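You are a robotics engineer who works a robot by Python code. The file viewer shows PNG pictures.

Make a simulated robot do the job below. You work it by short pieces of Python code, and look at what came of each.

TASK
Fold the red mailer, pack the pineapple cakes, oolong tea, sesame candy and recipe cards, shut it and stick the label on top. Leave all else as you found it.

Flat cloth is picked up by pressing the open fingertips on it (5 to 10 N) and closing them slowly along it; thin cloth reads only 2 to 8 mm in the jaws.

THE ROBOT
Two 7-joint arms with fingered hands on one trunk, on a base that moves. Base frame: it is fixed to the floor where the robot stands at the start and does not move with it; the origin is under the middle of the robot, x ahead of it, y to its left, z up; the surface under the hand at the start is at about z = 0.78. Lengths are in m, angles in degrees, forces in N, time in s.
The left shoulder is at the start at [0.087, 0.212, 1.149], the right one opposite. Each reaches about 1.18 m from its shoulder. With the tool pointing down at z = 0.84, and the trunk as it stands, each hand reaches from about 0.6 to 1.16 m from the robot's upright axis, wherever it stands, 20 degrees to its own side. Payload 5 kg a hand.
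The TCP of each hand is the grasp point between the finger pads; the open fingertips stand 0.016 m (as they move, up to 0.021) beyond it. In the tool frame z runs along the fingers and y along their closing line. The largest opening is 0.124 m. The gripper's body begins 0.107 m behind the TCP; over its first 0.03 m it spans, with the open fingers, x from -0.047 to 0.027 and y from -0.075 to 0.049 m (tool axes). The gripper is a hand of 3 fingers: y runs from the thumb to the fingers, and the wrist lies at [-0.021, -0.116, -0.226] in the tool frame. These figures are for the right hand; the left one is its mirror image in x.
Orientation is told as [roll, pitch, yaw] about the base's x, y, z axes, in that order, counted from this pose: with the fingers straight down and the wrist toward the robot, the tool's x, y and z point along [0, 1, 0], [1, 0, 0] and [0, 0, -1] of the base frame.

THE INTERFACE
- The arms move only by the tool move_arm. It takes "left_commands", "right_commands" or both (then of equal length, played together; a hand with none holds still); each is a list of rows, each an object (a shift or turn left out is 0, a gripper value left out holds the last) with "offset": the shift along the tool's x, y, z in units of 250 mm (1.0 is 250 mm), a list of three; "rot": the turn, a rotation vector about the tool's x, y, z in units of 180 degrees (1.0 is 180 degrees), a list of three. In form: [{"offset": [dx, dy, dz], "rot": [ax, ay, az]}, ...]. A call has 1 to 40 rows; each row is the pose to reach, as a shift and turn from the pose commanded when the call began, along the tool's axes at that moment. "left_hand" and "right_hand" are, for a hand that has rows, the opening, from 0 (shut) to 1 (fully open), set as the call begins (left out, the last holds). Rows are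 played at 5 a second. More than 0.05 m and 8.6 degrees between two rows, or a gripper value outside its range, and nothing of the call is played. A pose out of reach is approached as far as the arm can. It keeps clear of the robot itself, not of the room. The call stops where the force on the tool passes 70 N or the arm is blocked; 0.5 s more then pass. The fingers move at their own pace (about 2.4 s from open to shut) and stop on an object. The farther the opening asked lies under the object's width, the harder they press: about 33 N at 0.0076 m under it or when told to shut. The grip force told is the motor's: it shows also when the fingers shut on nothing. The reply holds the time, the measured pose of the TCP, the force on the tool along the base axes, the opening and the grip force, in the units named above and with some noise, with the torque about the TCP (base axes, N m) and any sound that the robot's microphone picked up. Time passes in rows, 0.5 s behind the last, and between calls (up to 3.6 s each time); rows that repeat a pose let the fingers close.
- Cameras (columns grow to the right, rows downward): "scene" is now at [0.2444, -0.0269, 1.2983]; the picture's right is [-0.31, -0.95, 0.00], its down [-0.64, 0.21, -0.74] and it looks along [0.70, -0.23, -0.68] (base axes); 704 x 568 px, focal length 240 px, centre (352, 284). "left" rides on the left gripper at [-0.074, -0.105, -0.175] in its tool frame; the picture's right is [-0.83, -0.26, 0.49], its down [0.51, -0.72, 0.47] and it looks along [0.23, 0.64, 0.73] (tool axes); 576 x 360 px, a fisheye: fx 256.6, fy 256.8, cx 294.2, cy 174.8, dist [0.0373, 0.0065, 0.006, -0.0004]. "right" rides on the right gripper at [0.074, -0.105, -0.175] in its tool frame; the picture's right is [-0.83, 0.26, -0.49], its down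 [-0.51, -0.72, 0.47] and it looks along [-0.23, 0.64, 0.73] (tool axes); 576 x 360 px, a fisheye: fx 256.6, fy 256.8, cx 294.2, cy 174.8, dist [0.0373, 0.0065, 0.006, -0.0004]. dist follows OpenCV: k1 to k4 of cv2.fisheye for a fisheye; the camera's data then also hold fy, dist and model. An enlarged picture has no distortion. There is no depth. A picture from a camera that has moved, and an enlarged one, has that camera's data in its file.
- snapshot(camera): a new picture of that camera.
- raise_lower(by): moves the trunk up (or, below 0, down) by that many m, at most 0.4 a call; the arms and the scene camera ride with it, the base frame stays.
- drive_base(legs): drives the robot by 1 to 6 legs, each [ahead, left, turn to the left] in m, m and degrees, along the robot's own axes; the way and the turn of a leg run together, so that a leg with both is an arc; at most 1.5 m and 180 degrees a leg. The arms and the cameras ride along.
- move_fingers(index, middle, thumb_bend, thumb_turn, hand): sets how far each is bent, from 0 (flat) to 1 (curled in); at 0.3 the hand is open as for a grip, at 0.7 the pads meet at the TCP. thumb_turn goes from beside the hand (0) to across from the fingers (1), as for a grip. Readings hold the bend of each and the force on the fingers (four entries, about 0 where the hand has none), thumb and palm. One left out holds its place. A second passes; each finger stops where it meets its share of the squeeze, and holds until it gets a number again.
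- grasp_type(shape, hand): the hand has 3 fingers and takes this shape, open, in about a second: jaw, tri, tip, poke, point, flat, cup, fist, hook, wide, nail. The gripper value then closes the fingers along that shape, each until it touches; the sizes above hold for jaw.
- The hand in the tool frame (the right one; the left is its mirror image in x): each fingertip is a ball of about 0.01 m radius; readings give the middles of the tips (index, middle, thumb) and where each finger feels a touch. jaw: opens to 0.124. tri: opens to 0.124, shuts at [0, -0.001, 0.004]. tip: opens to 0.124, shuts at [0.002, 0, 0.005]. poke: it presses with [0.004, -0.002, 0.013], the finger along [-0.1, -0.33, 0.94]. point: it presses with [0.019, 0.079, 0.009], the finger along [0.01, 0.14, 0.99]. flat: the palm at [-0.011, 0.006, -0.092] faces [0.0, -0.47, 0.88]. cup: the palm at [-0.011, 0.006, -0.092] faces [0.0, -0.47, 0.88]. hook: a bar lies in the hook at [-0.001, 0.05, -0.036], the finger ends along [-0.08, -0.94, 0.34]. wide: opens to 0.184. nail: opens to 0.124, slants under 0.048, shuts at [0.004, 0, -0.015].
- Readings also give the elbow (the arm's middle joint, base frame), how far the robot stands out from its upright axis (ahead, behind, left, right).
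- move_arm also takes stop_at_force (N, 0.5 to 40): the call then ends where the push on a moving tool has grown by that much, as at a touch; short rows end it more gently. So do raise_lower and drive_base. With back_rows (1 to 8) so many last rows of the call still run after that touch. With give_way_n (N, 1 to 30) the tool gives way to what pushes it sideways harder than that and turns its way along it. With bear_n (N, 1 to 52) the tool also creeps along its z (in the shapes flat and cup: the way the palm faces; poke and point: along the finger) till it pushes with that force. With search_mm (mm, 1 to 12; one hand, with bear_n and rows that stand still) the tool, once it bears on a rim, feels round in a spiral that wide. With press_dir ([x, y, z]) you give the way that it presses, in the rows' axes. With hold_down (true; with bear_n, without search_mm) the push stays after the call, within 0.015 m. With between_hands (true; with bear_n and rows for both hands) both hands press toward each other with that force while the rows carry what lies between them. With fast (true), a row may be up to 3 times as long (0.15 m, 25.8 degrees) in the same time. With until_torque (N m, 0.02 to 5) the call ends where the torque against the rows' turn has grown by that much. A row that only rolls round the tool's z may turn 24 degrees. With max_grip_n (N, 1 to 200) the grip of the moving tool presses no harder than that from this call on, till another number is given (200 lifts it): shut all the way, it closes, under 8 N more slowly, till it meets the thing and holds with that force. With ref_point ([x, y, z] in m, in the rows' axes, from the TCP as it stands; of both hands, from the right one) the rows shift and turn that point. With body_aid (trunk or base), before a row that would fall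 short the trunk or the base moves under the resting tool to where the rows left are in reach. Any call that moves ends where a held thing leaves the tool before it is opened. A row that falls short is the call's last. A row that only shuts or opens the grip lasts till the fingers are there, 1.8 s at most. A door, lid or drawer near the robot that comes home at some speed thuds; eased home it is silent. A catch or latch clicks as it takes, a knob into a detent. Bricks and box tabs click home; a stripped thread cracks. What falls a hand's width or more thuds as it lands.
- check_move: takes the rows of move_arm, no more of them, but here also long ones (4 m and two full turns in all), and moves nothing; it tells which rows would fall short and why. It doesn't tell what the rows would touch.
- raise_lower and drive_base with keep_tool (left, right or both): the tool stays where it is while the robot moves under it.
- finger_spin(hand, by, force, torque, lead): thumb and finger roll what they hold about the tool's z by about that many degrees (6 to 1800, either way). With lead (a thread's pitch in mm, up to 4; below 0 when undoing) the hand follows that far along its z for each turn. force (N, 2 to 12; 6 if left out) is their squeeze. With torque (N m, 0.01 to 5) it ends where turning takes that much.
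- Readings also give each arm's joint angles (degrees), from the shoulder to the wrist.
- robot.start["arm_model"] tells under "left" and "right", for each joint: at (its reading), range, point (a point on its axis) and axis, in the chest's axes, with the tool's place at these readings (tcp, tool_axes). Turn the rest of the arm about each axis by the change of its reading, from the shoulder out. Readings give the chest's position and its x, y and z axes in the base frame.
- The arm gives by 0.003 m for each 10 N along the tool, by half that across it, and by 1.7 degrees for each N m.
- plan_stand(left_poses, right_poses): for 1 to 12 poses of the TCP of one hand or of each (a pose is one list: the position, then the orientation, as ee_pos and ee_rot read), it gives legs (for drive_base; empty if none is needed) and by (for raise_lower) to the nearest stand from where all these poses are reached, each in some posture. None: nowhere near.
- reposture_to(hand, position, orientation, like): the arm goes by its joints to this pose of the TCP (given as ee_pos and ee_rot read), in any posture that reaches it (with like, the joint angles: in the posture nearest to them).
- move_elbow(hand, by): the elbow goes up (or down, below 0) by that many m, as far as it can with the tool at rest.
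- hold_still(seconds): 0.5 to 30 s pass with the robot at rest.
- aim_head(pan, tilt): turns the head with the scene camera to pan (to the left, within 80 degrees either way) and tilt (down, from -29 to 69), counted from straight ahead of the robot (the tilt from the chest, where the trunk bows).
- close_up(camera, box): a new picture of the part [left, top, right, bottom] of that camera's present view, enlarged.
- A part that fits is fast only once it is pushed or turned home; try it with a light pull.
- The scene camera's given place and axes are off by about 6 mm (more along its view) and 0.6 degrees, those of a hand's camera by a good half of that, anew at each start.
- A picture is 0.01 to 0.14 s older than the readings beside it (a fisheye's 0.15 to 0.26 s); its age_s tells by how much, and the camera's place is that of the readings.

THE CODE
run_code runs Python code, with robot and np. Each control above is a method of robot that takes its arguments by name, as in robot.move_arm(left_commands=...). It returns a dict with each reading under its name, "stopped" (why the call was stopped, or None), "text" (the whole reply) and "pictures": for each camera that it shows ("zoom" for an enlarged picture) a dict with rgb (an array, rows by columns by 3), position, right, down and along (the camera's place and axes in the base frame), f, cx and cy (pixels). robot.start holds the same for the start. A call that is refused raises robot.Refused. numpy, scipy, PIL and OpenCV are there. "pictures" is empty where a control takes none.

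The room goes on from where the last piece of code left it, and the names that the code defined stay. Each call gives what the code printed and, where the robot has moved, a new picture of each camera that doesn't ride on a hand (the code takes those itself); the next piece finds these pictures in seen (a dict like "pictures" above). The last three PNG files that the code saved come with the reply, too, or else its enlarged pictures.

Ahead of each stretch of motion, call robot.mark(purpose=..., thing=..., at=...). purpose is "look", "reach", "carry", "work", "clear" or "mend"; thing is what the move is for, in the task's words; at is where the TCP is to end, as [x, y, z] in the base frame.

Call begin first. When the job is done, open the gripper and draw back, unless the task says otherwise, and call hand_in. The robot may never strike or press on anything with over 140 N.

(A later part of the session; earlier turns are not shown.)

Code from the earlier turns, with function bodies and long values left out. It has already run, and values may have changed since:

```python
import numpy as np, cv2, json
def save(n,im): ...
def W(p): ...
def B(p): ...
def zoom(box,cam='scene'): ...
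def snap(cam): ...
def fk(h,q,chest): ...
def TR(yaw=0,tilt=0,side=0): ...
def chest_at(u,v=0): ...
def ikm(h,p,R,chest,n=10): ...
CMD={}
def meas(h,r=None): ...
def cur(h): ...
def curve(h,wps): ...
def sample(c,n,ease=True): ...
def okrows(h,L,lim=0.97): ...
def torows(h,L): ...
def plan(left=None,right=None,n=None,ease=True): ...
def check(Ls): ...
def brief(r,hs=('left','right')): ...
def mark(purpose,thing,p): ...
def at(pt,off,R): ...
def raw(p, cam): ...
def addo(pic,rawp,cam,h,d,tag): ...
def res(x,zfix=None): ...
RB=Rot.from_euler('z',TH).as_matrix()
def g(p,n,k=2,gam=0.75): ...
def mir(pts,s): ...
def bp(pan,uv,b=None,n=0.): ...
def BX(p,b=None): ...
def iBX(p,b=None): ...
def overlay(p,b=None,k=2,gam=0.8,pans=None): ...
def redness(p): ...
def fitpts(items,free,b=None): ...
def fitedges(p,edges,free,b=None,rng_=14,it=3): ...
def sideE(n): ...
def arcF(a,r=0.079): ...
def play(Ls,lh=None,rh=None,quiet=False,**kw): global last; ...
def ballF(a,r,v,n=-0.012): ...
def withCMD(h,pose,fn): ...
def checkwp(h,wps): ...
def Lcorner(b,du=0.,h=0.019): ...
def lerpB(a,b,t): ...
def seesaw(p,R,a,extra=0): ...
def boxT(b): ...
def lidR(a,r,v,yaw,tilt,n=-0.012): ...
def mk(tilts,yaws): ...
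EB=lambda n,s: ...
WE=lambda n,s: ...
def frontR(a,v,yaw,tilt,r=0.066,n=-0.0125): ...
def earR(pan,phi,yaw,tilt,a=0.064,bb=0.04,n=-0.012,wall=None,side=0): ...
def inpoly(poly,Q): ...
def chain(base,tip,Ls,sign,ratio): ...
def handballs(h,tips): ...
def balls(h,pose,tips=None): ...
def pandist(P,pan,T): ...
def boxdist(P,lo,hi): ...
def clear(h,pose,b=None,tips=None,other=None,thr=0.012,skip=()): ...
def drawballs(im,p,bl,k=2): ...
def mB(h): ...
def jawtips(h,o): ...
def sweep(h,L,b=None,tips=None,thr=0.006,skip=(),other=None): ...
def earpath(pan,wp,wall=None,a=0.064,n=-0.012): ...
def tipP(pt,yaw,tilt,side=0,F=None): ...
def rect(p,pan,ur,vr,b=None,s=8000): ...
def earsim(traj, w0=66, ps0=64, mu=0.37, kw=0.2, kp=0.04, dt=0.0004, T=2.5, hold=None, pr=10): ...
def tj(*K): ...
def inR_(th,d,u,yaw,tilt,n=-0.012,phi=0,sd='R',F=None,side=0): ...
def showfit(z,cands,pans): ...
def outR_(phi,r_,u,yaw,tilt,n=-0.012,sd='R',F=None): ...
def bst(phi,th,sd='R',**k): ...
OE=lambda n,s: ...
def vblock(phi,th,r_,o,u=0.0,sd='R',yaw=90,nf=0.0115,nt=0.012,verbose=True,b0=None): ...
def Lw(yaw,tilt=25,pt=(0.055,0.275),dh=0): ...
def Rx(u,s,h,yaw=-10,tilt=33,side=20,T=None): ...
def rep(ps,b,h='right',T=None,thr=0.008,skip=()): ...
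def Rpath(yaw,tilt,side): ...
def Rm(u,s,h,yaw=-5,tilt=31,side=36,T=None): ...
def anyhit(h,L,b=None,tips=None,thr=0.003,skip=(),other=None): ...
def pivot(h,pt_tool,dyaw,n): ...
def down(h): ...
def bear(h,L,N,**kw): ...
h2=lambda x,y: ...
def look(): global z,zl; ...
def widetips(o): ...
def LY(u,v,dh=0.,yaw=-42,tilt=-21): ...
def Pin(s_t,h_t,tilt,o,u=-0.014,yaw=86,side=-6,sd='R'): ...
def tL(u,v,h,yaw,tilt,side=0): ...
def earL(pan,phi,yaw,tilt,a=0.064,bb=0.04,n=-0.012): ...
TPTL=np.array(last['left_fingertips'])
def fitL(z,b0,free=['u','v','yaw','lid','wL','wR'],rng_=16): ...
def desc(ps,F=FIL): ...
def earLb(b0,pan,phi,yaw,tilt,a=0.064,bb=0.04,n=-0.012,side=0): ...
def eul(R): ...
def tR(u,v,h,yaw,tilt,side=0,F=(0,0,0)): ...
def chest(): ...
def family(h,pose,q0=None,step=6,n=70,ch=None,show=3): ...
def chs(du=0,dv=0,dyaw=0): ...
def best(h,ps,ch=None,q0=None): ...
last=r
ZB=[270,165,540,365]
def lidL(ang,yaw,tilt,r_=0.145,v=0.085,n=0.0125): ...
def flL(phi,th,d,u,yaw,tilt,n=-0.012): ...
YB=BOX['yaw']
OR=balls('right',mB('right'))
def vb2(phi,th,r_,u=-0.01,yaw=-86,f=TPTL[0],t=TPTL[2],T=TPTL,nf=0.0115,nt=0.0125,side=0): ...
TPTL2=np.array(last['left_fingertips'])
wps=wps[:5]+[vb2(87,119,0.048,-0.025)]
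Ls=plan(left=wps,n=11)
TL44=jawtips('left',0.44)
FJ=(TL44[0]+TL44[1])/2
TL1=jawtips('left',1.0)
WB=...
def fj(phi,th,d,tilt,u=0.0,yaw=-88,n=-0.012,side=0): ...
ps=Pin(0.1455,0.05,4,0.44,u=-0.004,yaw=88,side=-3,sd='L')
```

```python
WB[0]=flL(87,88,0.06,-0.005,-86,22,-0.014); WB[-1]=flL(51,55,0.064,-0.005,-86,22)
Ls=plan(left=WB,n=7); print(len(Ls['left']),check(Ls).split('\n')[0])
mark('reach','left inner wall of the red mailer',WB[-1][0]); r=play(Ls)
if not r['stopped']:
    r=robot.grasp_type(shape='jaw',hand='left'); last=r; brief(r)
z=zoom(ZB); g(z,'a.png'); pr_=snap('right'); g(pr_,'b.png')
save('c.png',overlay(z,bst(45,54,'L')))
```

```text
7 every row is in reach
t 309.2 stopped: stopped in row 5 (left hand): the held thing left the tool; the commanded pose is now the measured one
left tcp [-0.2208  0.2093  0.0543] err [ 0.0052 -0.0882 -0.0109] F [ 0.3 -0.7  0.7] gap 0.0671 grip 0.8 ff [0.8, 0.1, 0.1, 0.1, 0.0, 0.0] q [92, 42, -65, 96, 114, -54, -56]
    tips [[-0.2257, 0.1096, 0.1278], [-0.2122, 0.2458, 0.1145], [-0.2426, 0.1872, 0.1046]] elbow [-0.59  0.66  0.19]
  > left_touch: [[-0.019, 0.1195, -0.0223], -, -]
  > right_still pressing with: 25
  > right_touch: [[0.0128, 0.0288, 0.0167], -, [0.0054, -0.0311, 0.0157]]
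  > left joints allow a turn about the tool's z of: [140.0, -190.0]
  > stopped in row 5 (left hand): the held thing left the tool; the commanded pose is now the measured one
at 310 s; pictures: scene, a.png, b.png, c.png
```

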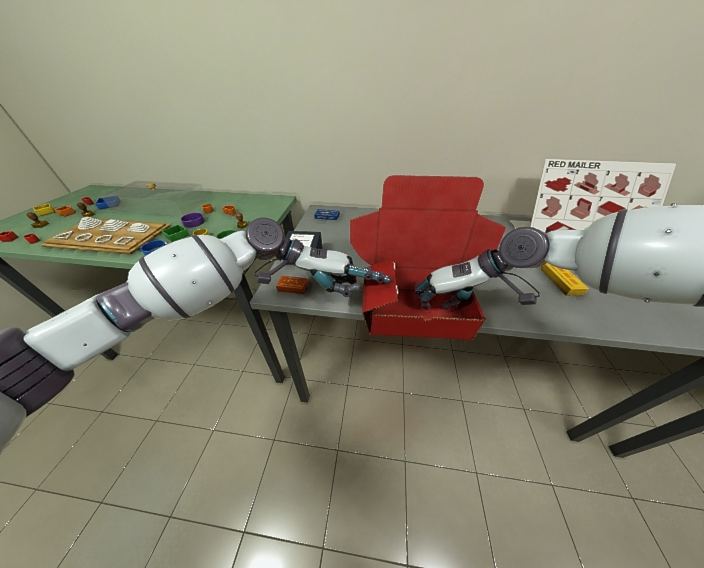

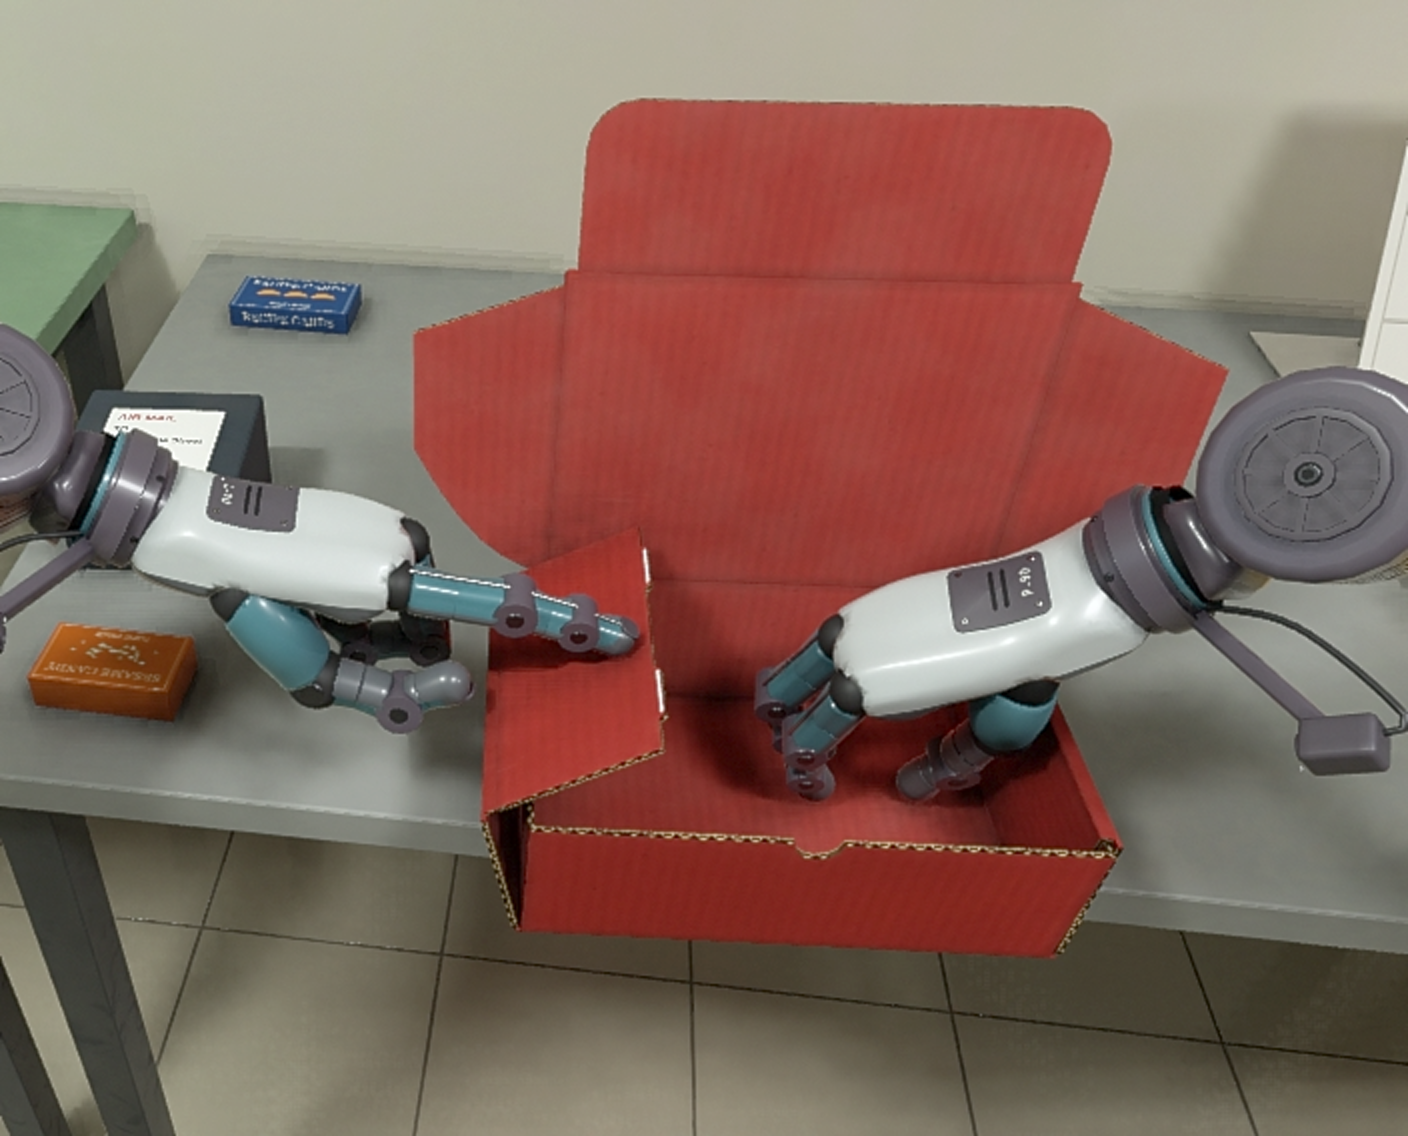

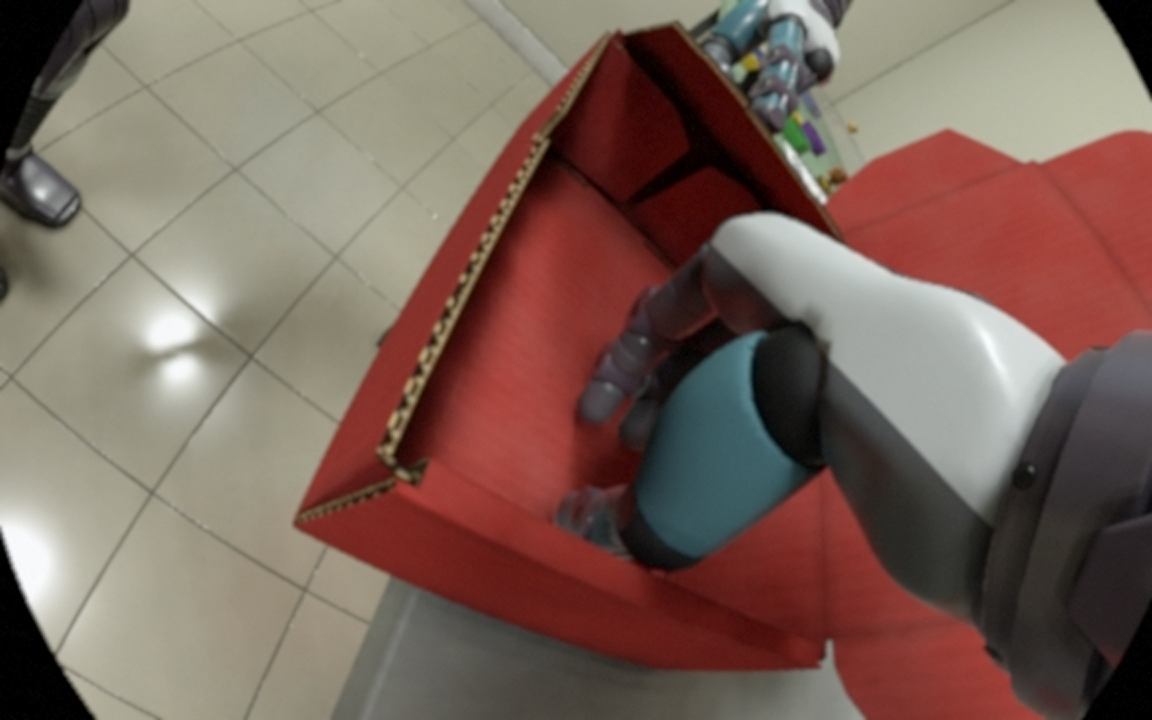

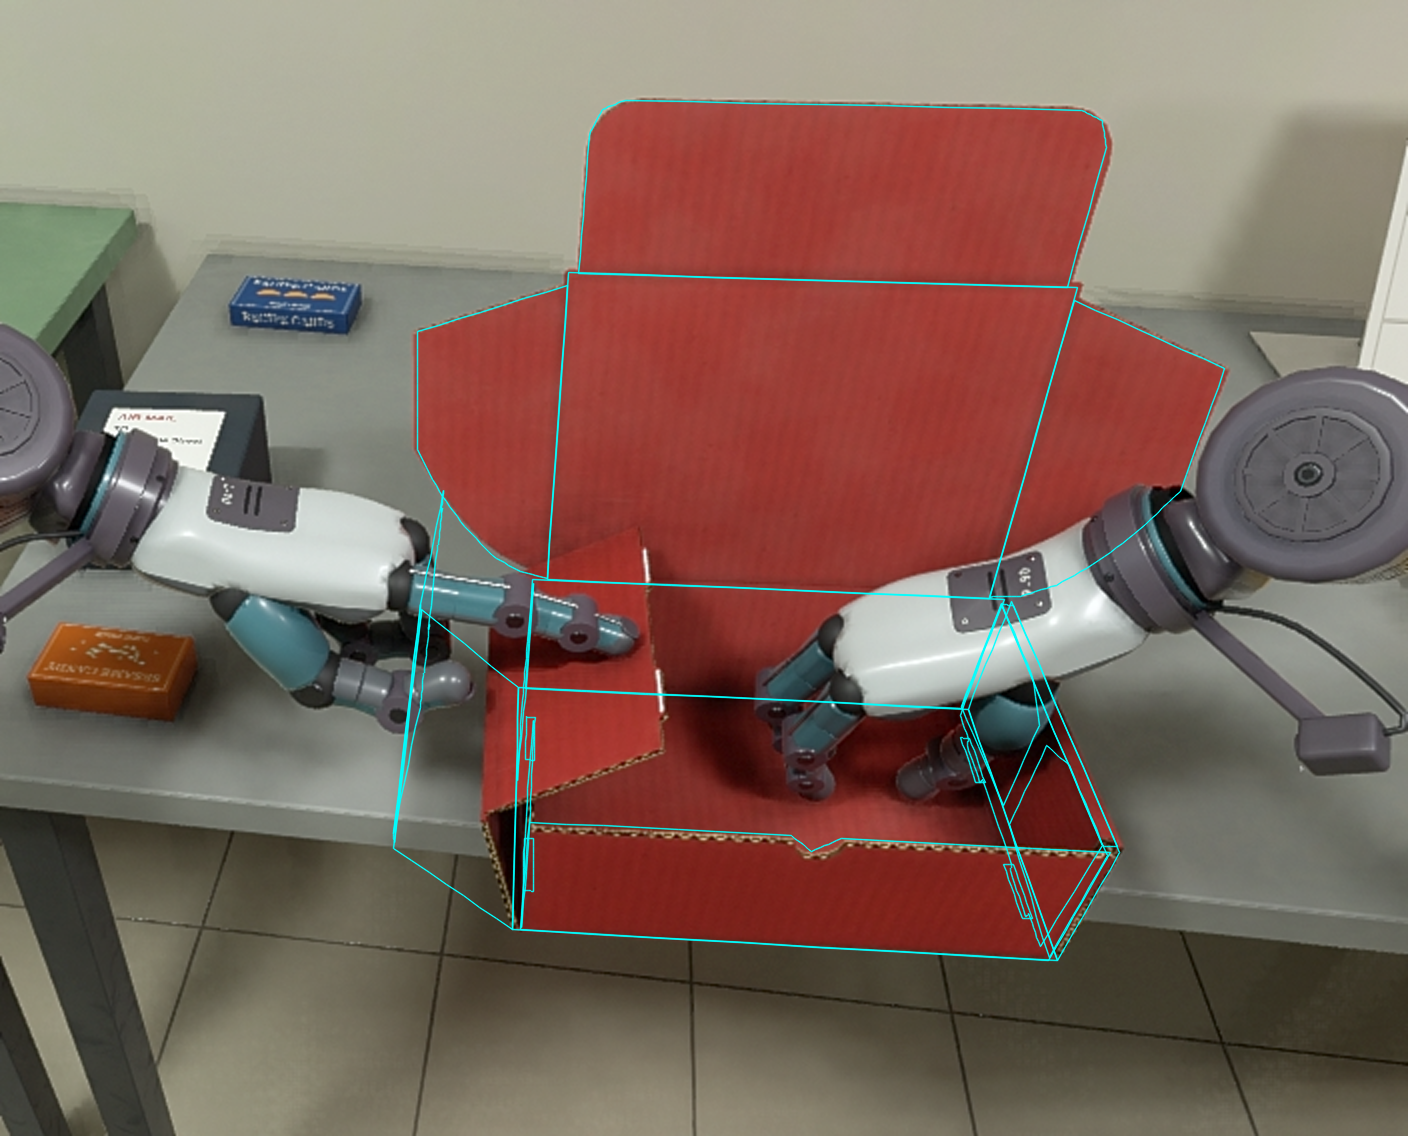

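```python
WB2=[flL(66,62,0.06,-0.005,-86,23),flL(51,55,0.064,-0.005,-86,22)]
Ls=plan(left=WB2,n=5); r=play(Ls)
if not r['stopped']:
    r=robot.grasp_type(shape='jaw',hand='left'); last=r; brief(r)
z=zoom(ZB); g(z,'a.png'); pr_=snap('right'); g(pr_,'b.png')
```

```text
t 311.3 stopped: None
left tcp [-0.2266  0.2964  0.0635] err [-0.0006 -0.0011 -0.0017] F [-1.2  0.  -0.9] gap 0.0696 grip 0.0 ff [0.1, 0.0, 0.0, 0.1, 0.0, 0.1] q [92, 48, -62, 94, 119, -60, -62]
    tips [[-0.2288, 0.1951, 0.14], [-0.2168, 0.3321, 0.124], [-0.248, 0.274, 0.1138]] elbow [-0.62  0.69  0.2 ]
  > right_still pressing with: 25
  > right_touch: [[0.0138, 0.0267, 0.0158], -, [0.005, -0.031, 0.0158]]
  > left joints allow a turn about the tool's z of: [130.0, -200.0]
t 312.2 stopped: None
left tcp [-0.2266  0.2963  0.0636] err [-0.0006 -0.0012 -0.0016] F [ 0.4 -0.5  0.8] gap 0.1127 grip 0.0 ff [0.0, 0.0, 0.0, 0.0, 0.0, 0.0] q [92, 48, -62, 94, 119, -61, -62]
    tips [[-0.2271, 0.2272, 0.0881], [-0.2031, 0.2393, 0.0823], [-0.2371, 0.3568, 0.0338]] elbow [-0.62  0.69  0.2 ]
right tcp [-0.1949 -0.0363  0.0217] err [ 0.0004 -0.0017  0.0083] F [-0.6 -2.8 25.6] gap 0.0311 grip 0.1 ff [14.1, 0.0, 0.1, 0.0, 11.7, 0.0] q [-44, 119, 58, 107, 116, -31, -60]
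    tips [[-0.2011, -0.0101, 0.0167], [-0.179, -0.0103, 0.0215], [-0.194, -0.0632, 0.0156]] elbow [-0.51 -0.46  0.4 ]
  > right_still pressing with: 25
  > right_touch: [[0.0133, 0.0276, 0.0156], -, [0.0047, -0.0307, 0.016]]
at 312 s; pictures: scene, a.png, b.png
```

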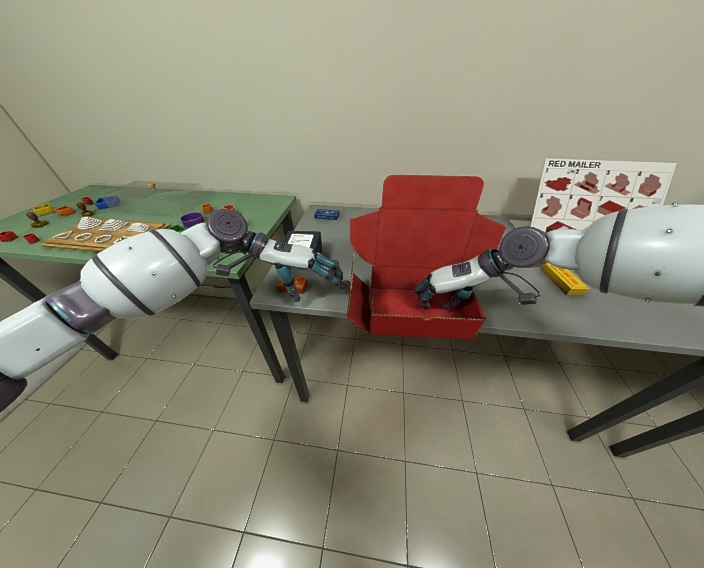

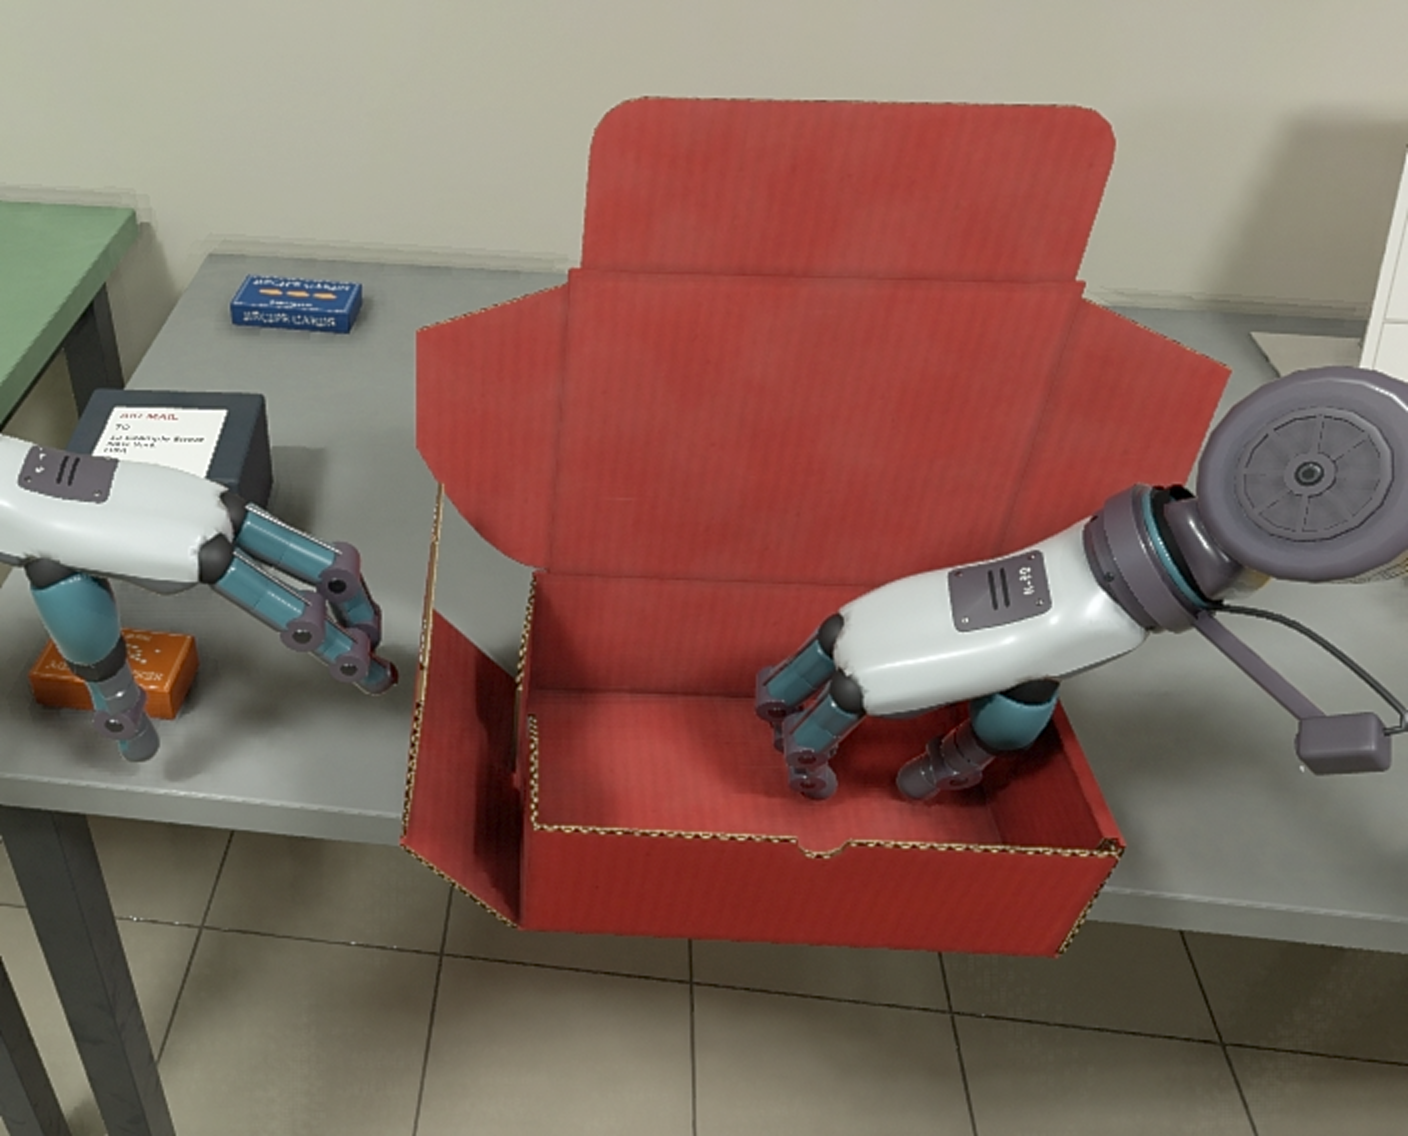

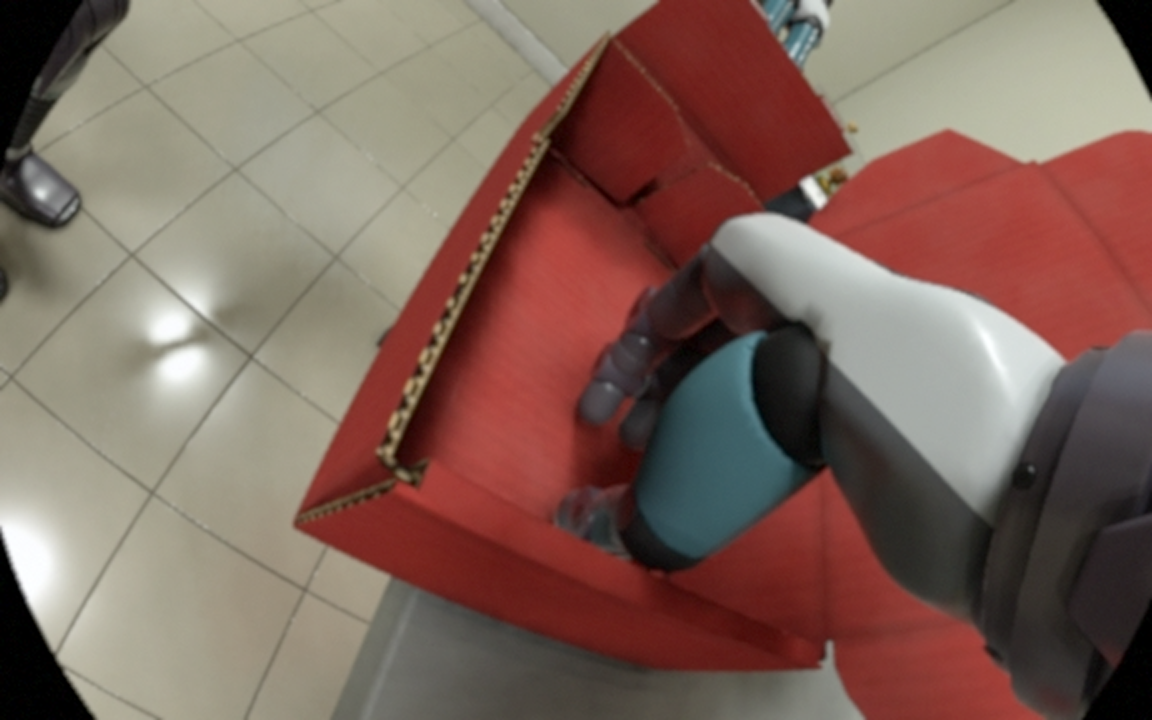

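```python
Ls=plan(left=[fj(47,51,.047,30,n=-0.024)],n=6)
mark('reach','left inner wall of the red mailer',B(Ls['left'][-1][0])); r=play(Ls,lh=0.44,max_grip_n=45)
print(r['left_fingertips'],TL44)
wps=[fj(52,52,.046,31),fj(70,56,.045,33),fj(86,65,.044,36),fj(88,82,.044,36),vblock(89,95,0.052,0.44,u=-0.004,sd='L',yaw=88,nt=0.0135),vblock(90,104,0.05,0.44,u=-0.004,sd='L',yaw=88,nt=0.0135),Pin(0.146,0.05,4,0.44,u=-0.004,yaw=88,side=-3,sd='L')]
Ls=plan(left=wps,n=14); print(len(Ls['left']),check(Ls).split('\n')[0])
if not r['stopped'] and not anyhit('left',Ls['left'],bst(90,60,'L'),TL44,skip=('inL','spL','outL'),other=OR):
    mark('work','left inner wall of the red mailer',wps[-1][0]); r=play(Ls)
z=zoom(ZB); g(z,'a.png'); pr_=snap('right'); g(pr_,'b.png')
```

```text
t 314.0 stopped: None
left tcp [-0.2325  0.2622  0.1062] err [-0.0002  0.0004 -0.0022] F [-0.3  0.6  0.5] gap 0.0519 grip 0.0 ff [0.1, 0.0, 0.0, 0.0, 0.0, 0.1] q [90, 46, -58, 95, 125, -59, -64]
    tips [[-0.2375, 0.2298, 0.119], [-0.2141, 0.2294, 0.1208], [-0.2354, 0.2913, 0.0862]] elbow [-0.61  0.69  0.19]
  > right_still pressing with: 25
  > right_touch: [[0.0133, 0.0263, 0.0159], -, [0.0049, -0.0292, 0.0168]]
  > left joints allow a turn about the tool's z of: [130.0, -200.0]
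[[-0.0082, 0.034, 0.0047], [0.0151, 0.0371, 0.0046], [-0.0001, -0.0353, 0.0028]] [[-0.008308    0.03684     0.00818115]
 [ 0.015736    0.037456    0.00897315]
 [-0.         -0.03762     0.00682915]]
phi 89 th 95 d 0.044 tilt 34 thumb [-0.004  0.146  0.054] fing [-0.004  0.084  0.094] | thumbtip-outL 1, middletip-inL -1, indextip-inL 0
phi 90 th 104 d 0.047 tilt 28 thumb [-0.004  0.146  0.052] fing [-0.004  0.079  0.085] | thumbtip-outL 1, middletip-inL -1, indextip-inL 0
14 every row is in reach
t 317.2 stopped: None
left tcp [-0.2228  0.1282  0.0599] err [-0.0007  0.0002  0.0005] F [ 0.1 -0.5  2.9] gap 0.0549 grip 0.1 ff [0.2, 2.3, 0.0, 0.1, 0.0, 0.1] q [107, 32, -79, 98, 96, -57, -35]
    tips [[-0.2274, 0.0901, 0.0576], [-0.2042, 0.0925, 0.0589], [-0.2262, 0.1657, 0.0545]] elbow [-0.5   0.6   0.25]
  > left_touch: [-, [0.0086, 0.035, 0.0172], -]
  > right_still pressing with: 25
  > right_touch: [[0.0131, 0.0262, 0.0165], -, [0.0056, -0.0288, 0.0166]]
  > left joints allow a turn about the tool's z of: [150.0, -180.0]
at 317 s; pictures: scene, a.png, b.png
```

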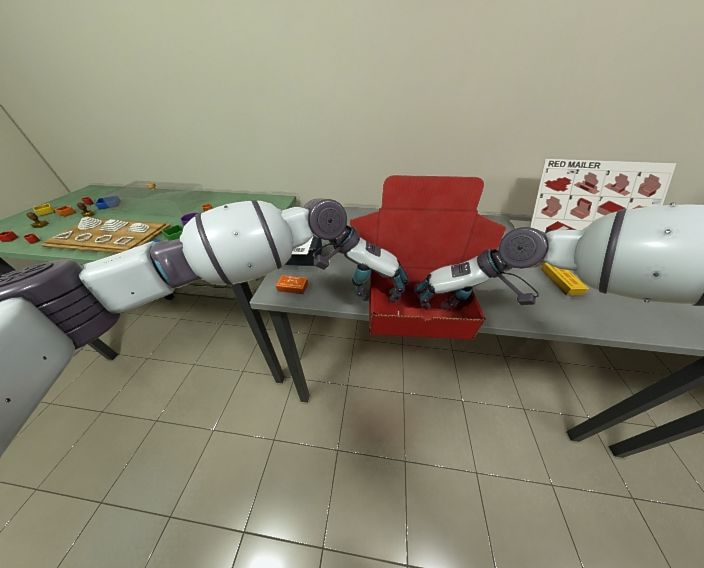

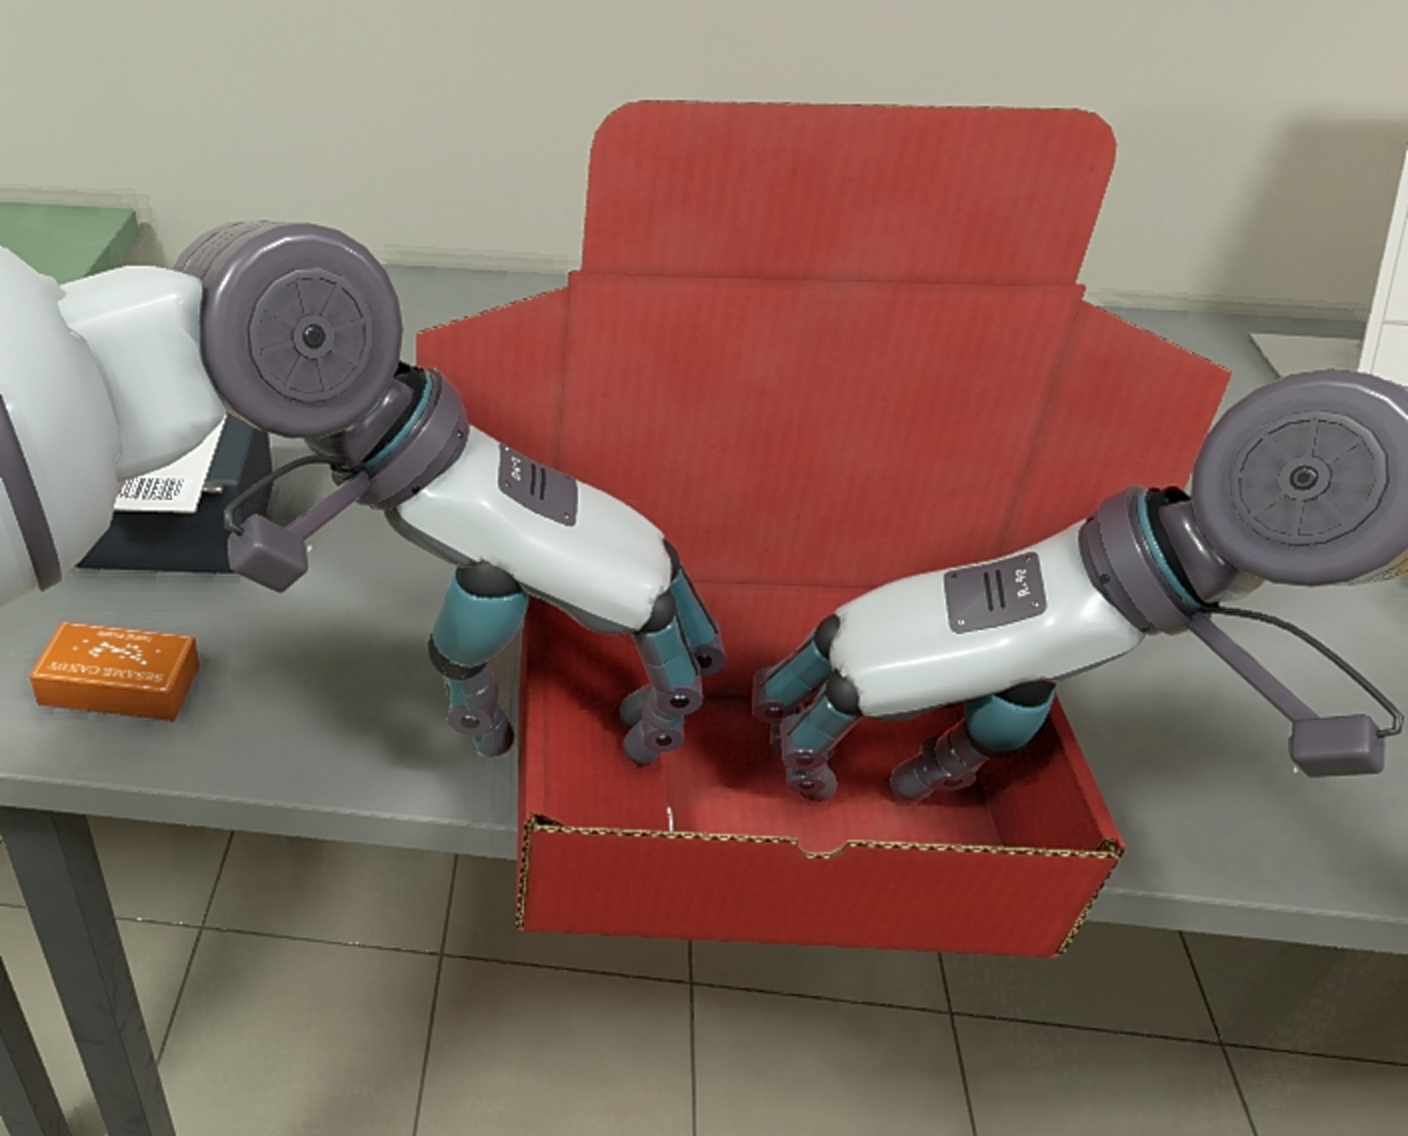

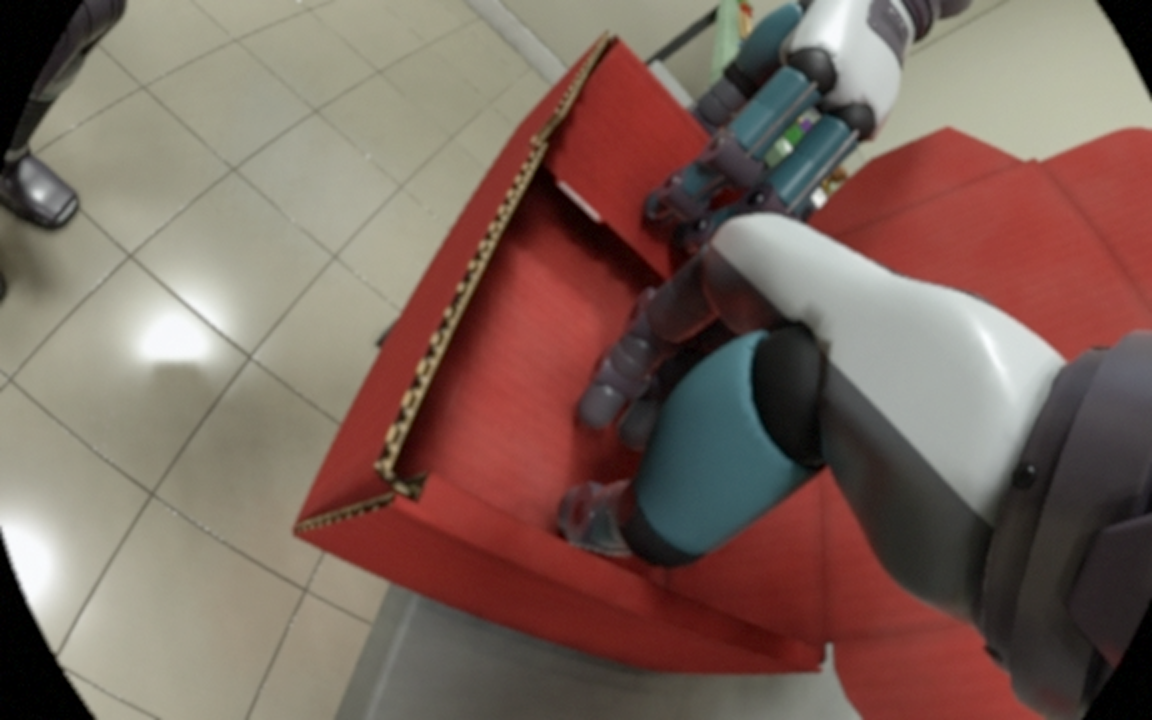

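```python
pb=iBX(mB('left')[0]); print(pb)
Rp=TR(YB-89,2,-3)
wps=[(BX([pb[0],0.120,0.055]),Rp),(BX([pb[0],0.1285,0.052]),Rp)]
L=plan(left=wps,n=5,ease=False)['left']; L+=[(W(BX([pb[0],0.129,h_])),Rp) for h_ in (0.053,0.0545,0.056,0.056)]
mark('work','left inner wall of the red mailer',B(L[-1][0])); r=play({'left':L},lh=0.0,max_grip_n=45)
print(r['text'][-300:] if r['stopped'] else '')
z=zoom([340,270,460,360]); g(z,'a.png'); pr_=snap('right'); g(pr_,'b.png')
```

```text
[-0.00377442  0.10923123  0.0599    ]
t 319.5 stopped: None
left tcp [-0.2263  0.1474  0.0544] err [-0.0022 -0.0005 -0.0016] F [-0.2 -2.1  0.9] gap 0.0457 grip 0.1 ff [1.2, 1.3, 0.0, 0.0, 0.0, 0.0] q [107, 32, -79, 94, 102, -63, -38]
    tips [[-0.2325, 0.1064, 0.0512], [-0.208, 0.1081, 0.0502], [-0.2279, 0.1705, 0.0498]] elbow [-0.5   0.6   0.26]
  > left_touch: [[-0.0077, 0.0322, 0.0093], [0.016, 0.0344, 0.0109], -]
  > right_still pressing with: 25
  > right_touch: [[0.0133, 0.0261, 0.0156], -, [0.0036, -0.031, 0.0169]]
  > left joints allow a turn about the tool's z of: [140.0, -190.0]
at 321 s; pictures: scene, a.png, b.png
```

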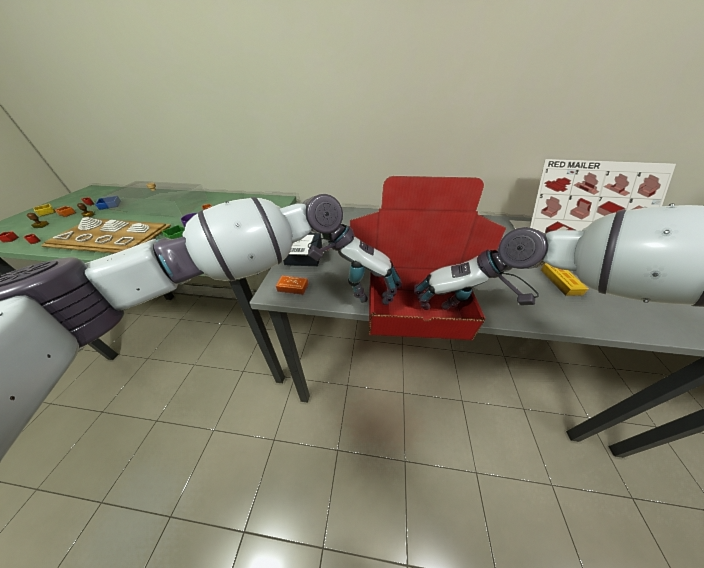

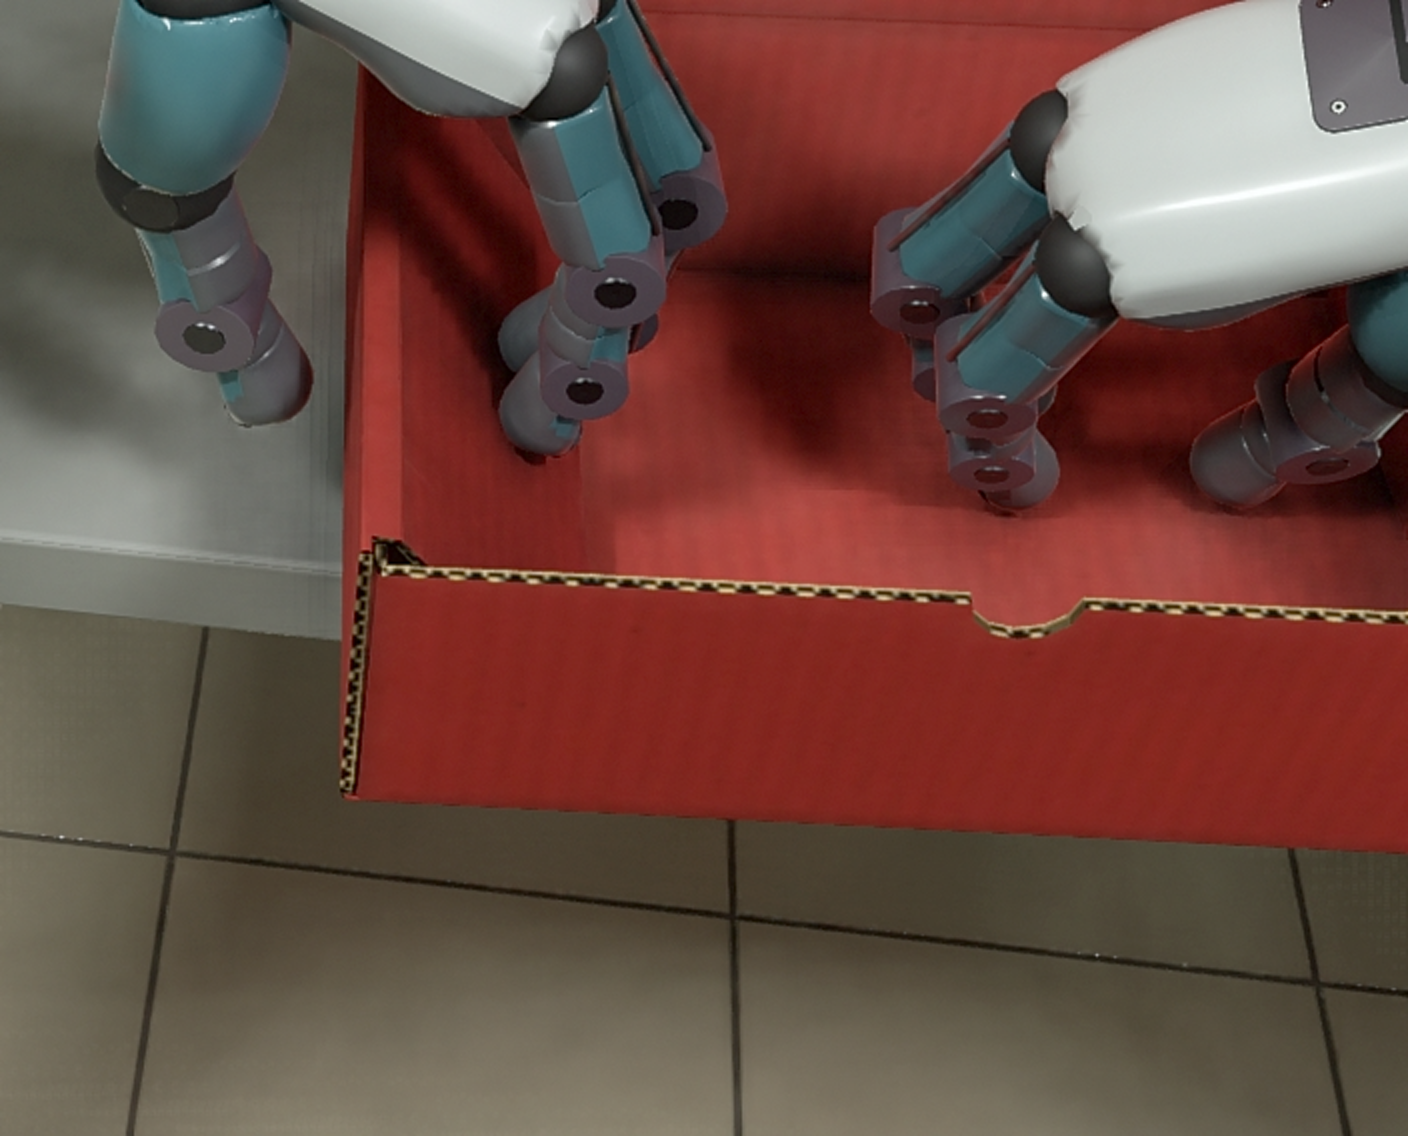

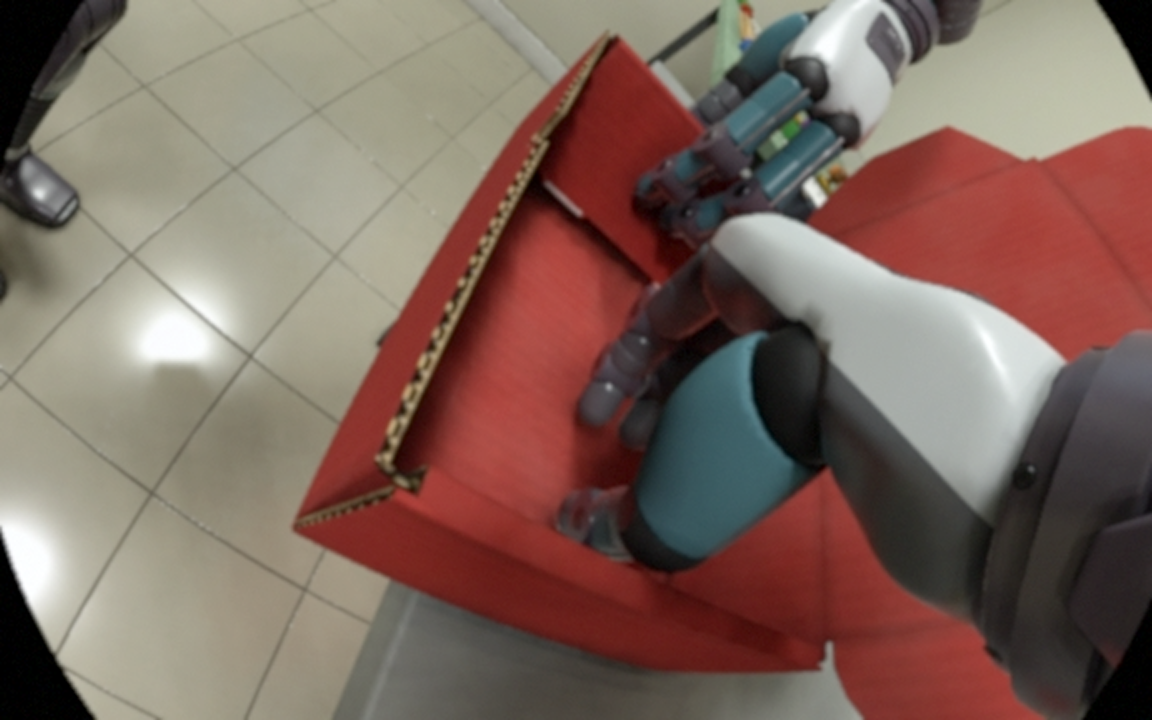

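```python
r=play({'left':[CMD['left']]*5},lh=0.0,max_grip_n=45)
z=zoom([340,270,460,360]); g(z,'a.png'); pr_=snap('right'); g(pr_,'b.png')
```

```text
t 323.9 stopped: None
left tcp [-0.2258  0.1471  0.0543] err [-0.0018 -0.0008 -0.0017] F [-0.2 -2.3  1.2] gap 0.0452 grip 5.1 ff [1.7, 1.0, 0.1, 0.0, 0.0, 0.1] q [107, 32, -79, 94, 102, -63, -38]
    tips [[-0.2326, 0.1096, 0.0513], [-0.2084, 0.1088, 0.0499], [-0.2291, 0.1665, 0.0516]] elbow [-0.5   0.6   0.26]
  > left_mean force: [0.18, -2.64, 0.84]
  > left_touch: [[-0.0079, 0.0306, 0.0087], [0.0162, 0.0315, 0.0089], -]
  > right_mean force: [-0.67, 0.99, 24.87]
  > right_still pressing with: 25
  > right_touch: [[0.0141, 0.0257, 0.0159], -, [0.0042, -0.0319, 0.0163]]
  > left joints allow a turn about the tool's z of: [140.0, -190.0]
at 326 s; pictures: scene, a.png, b.png
```

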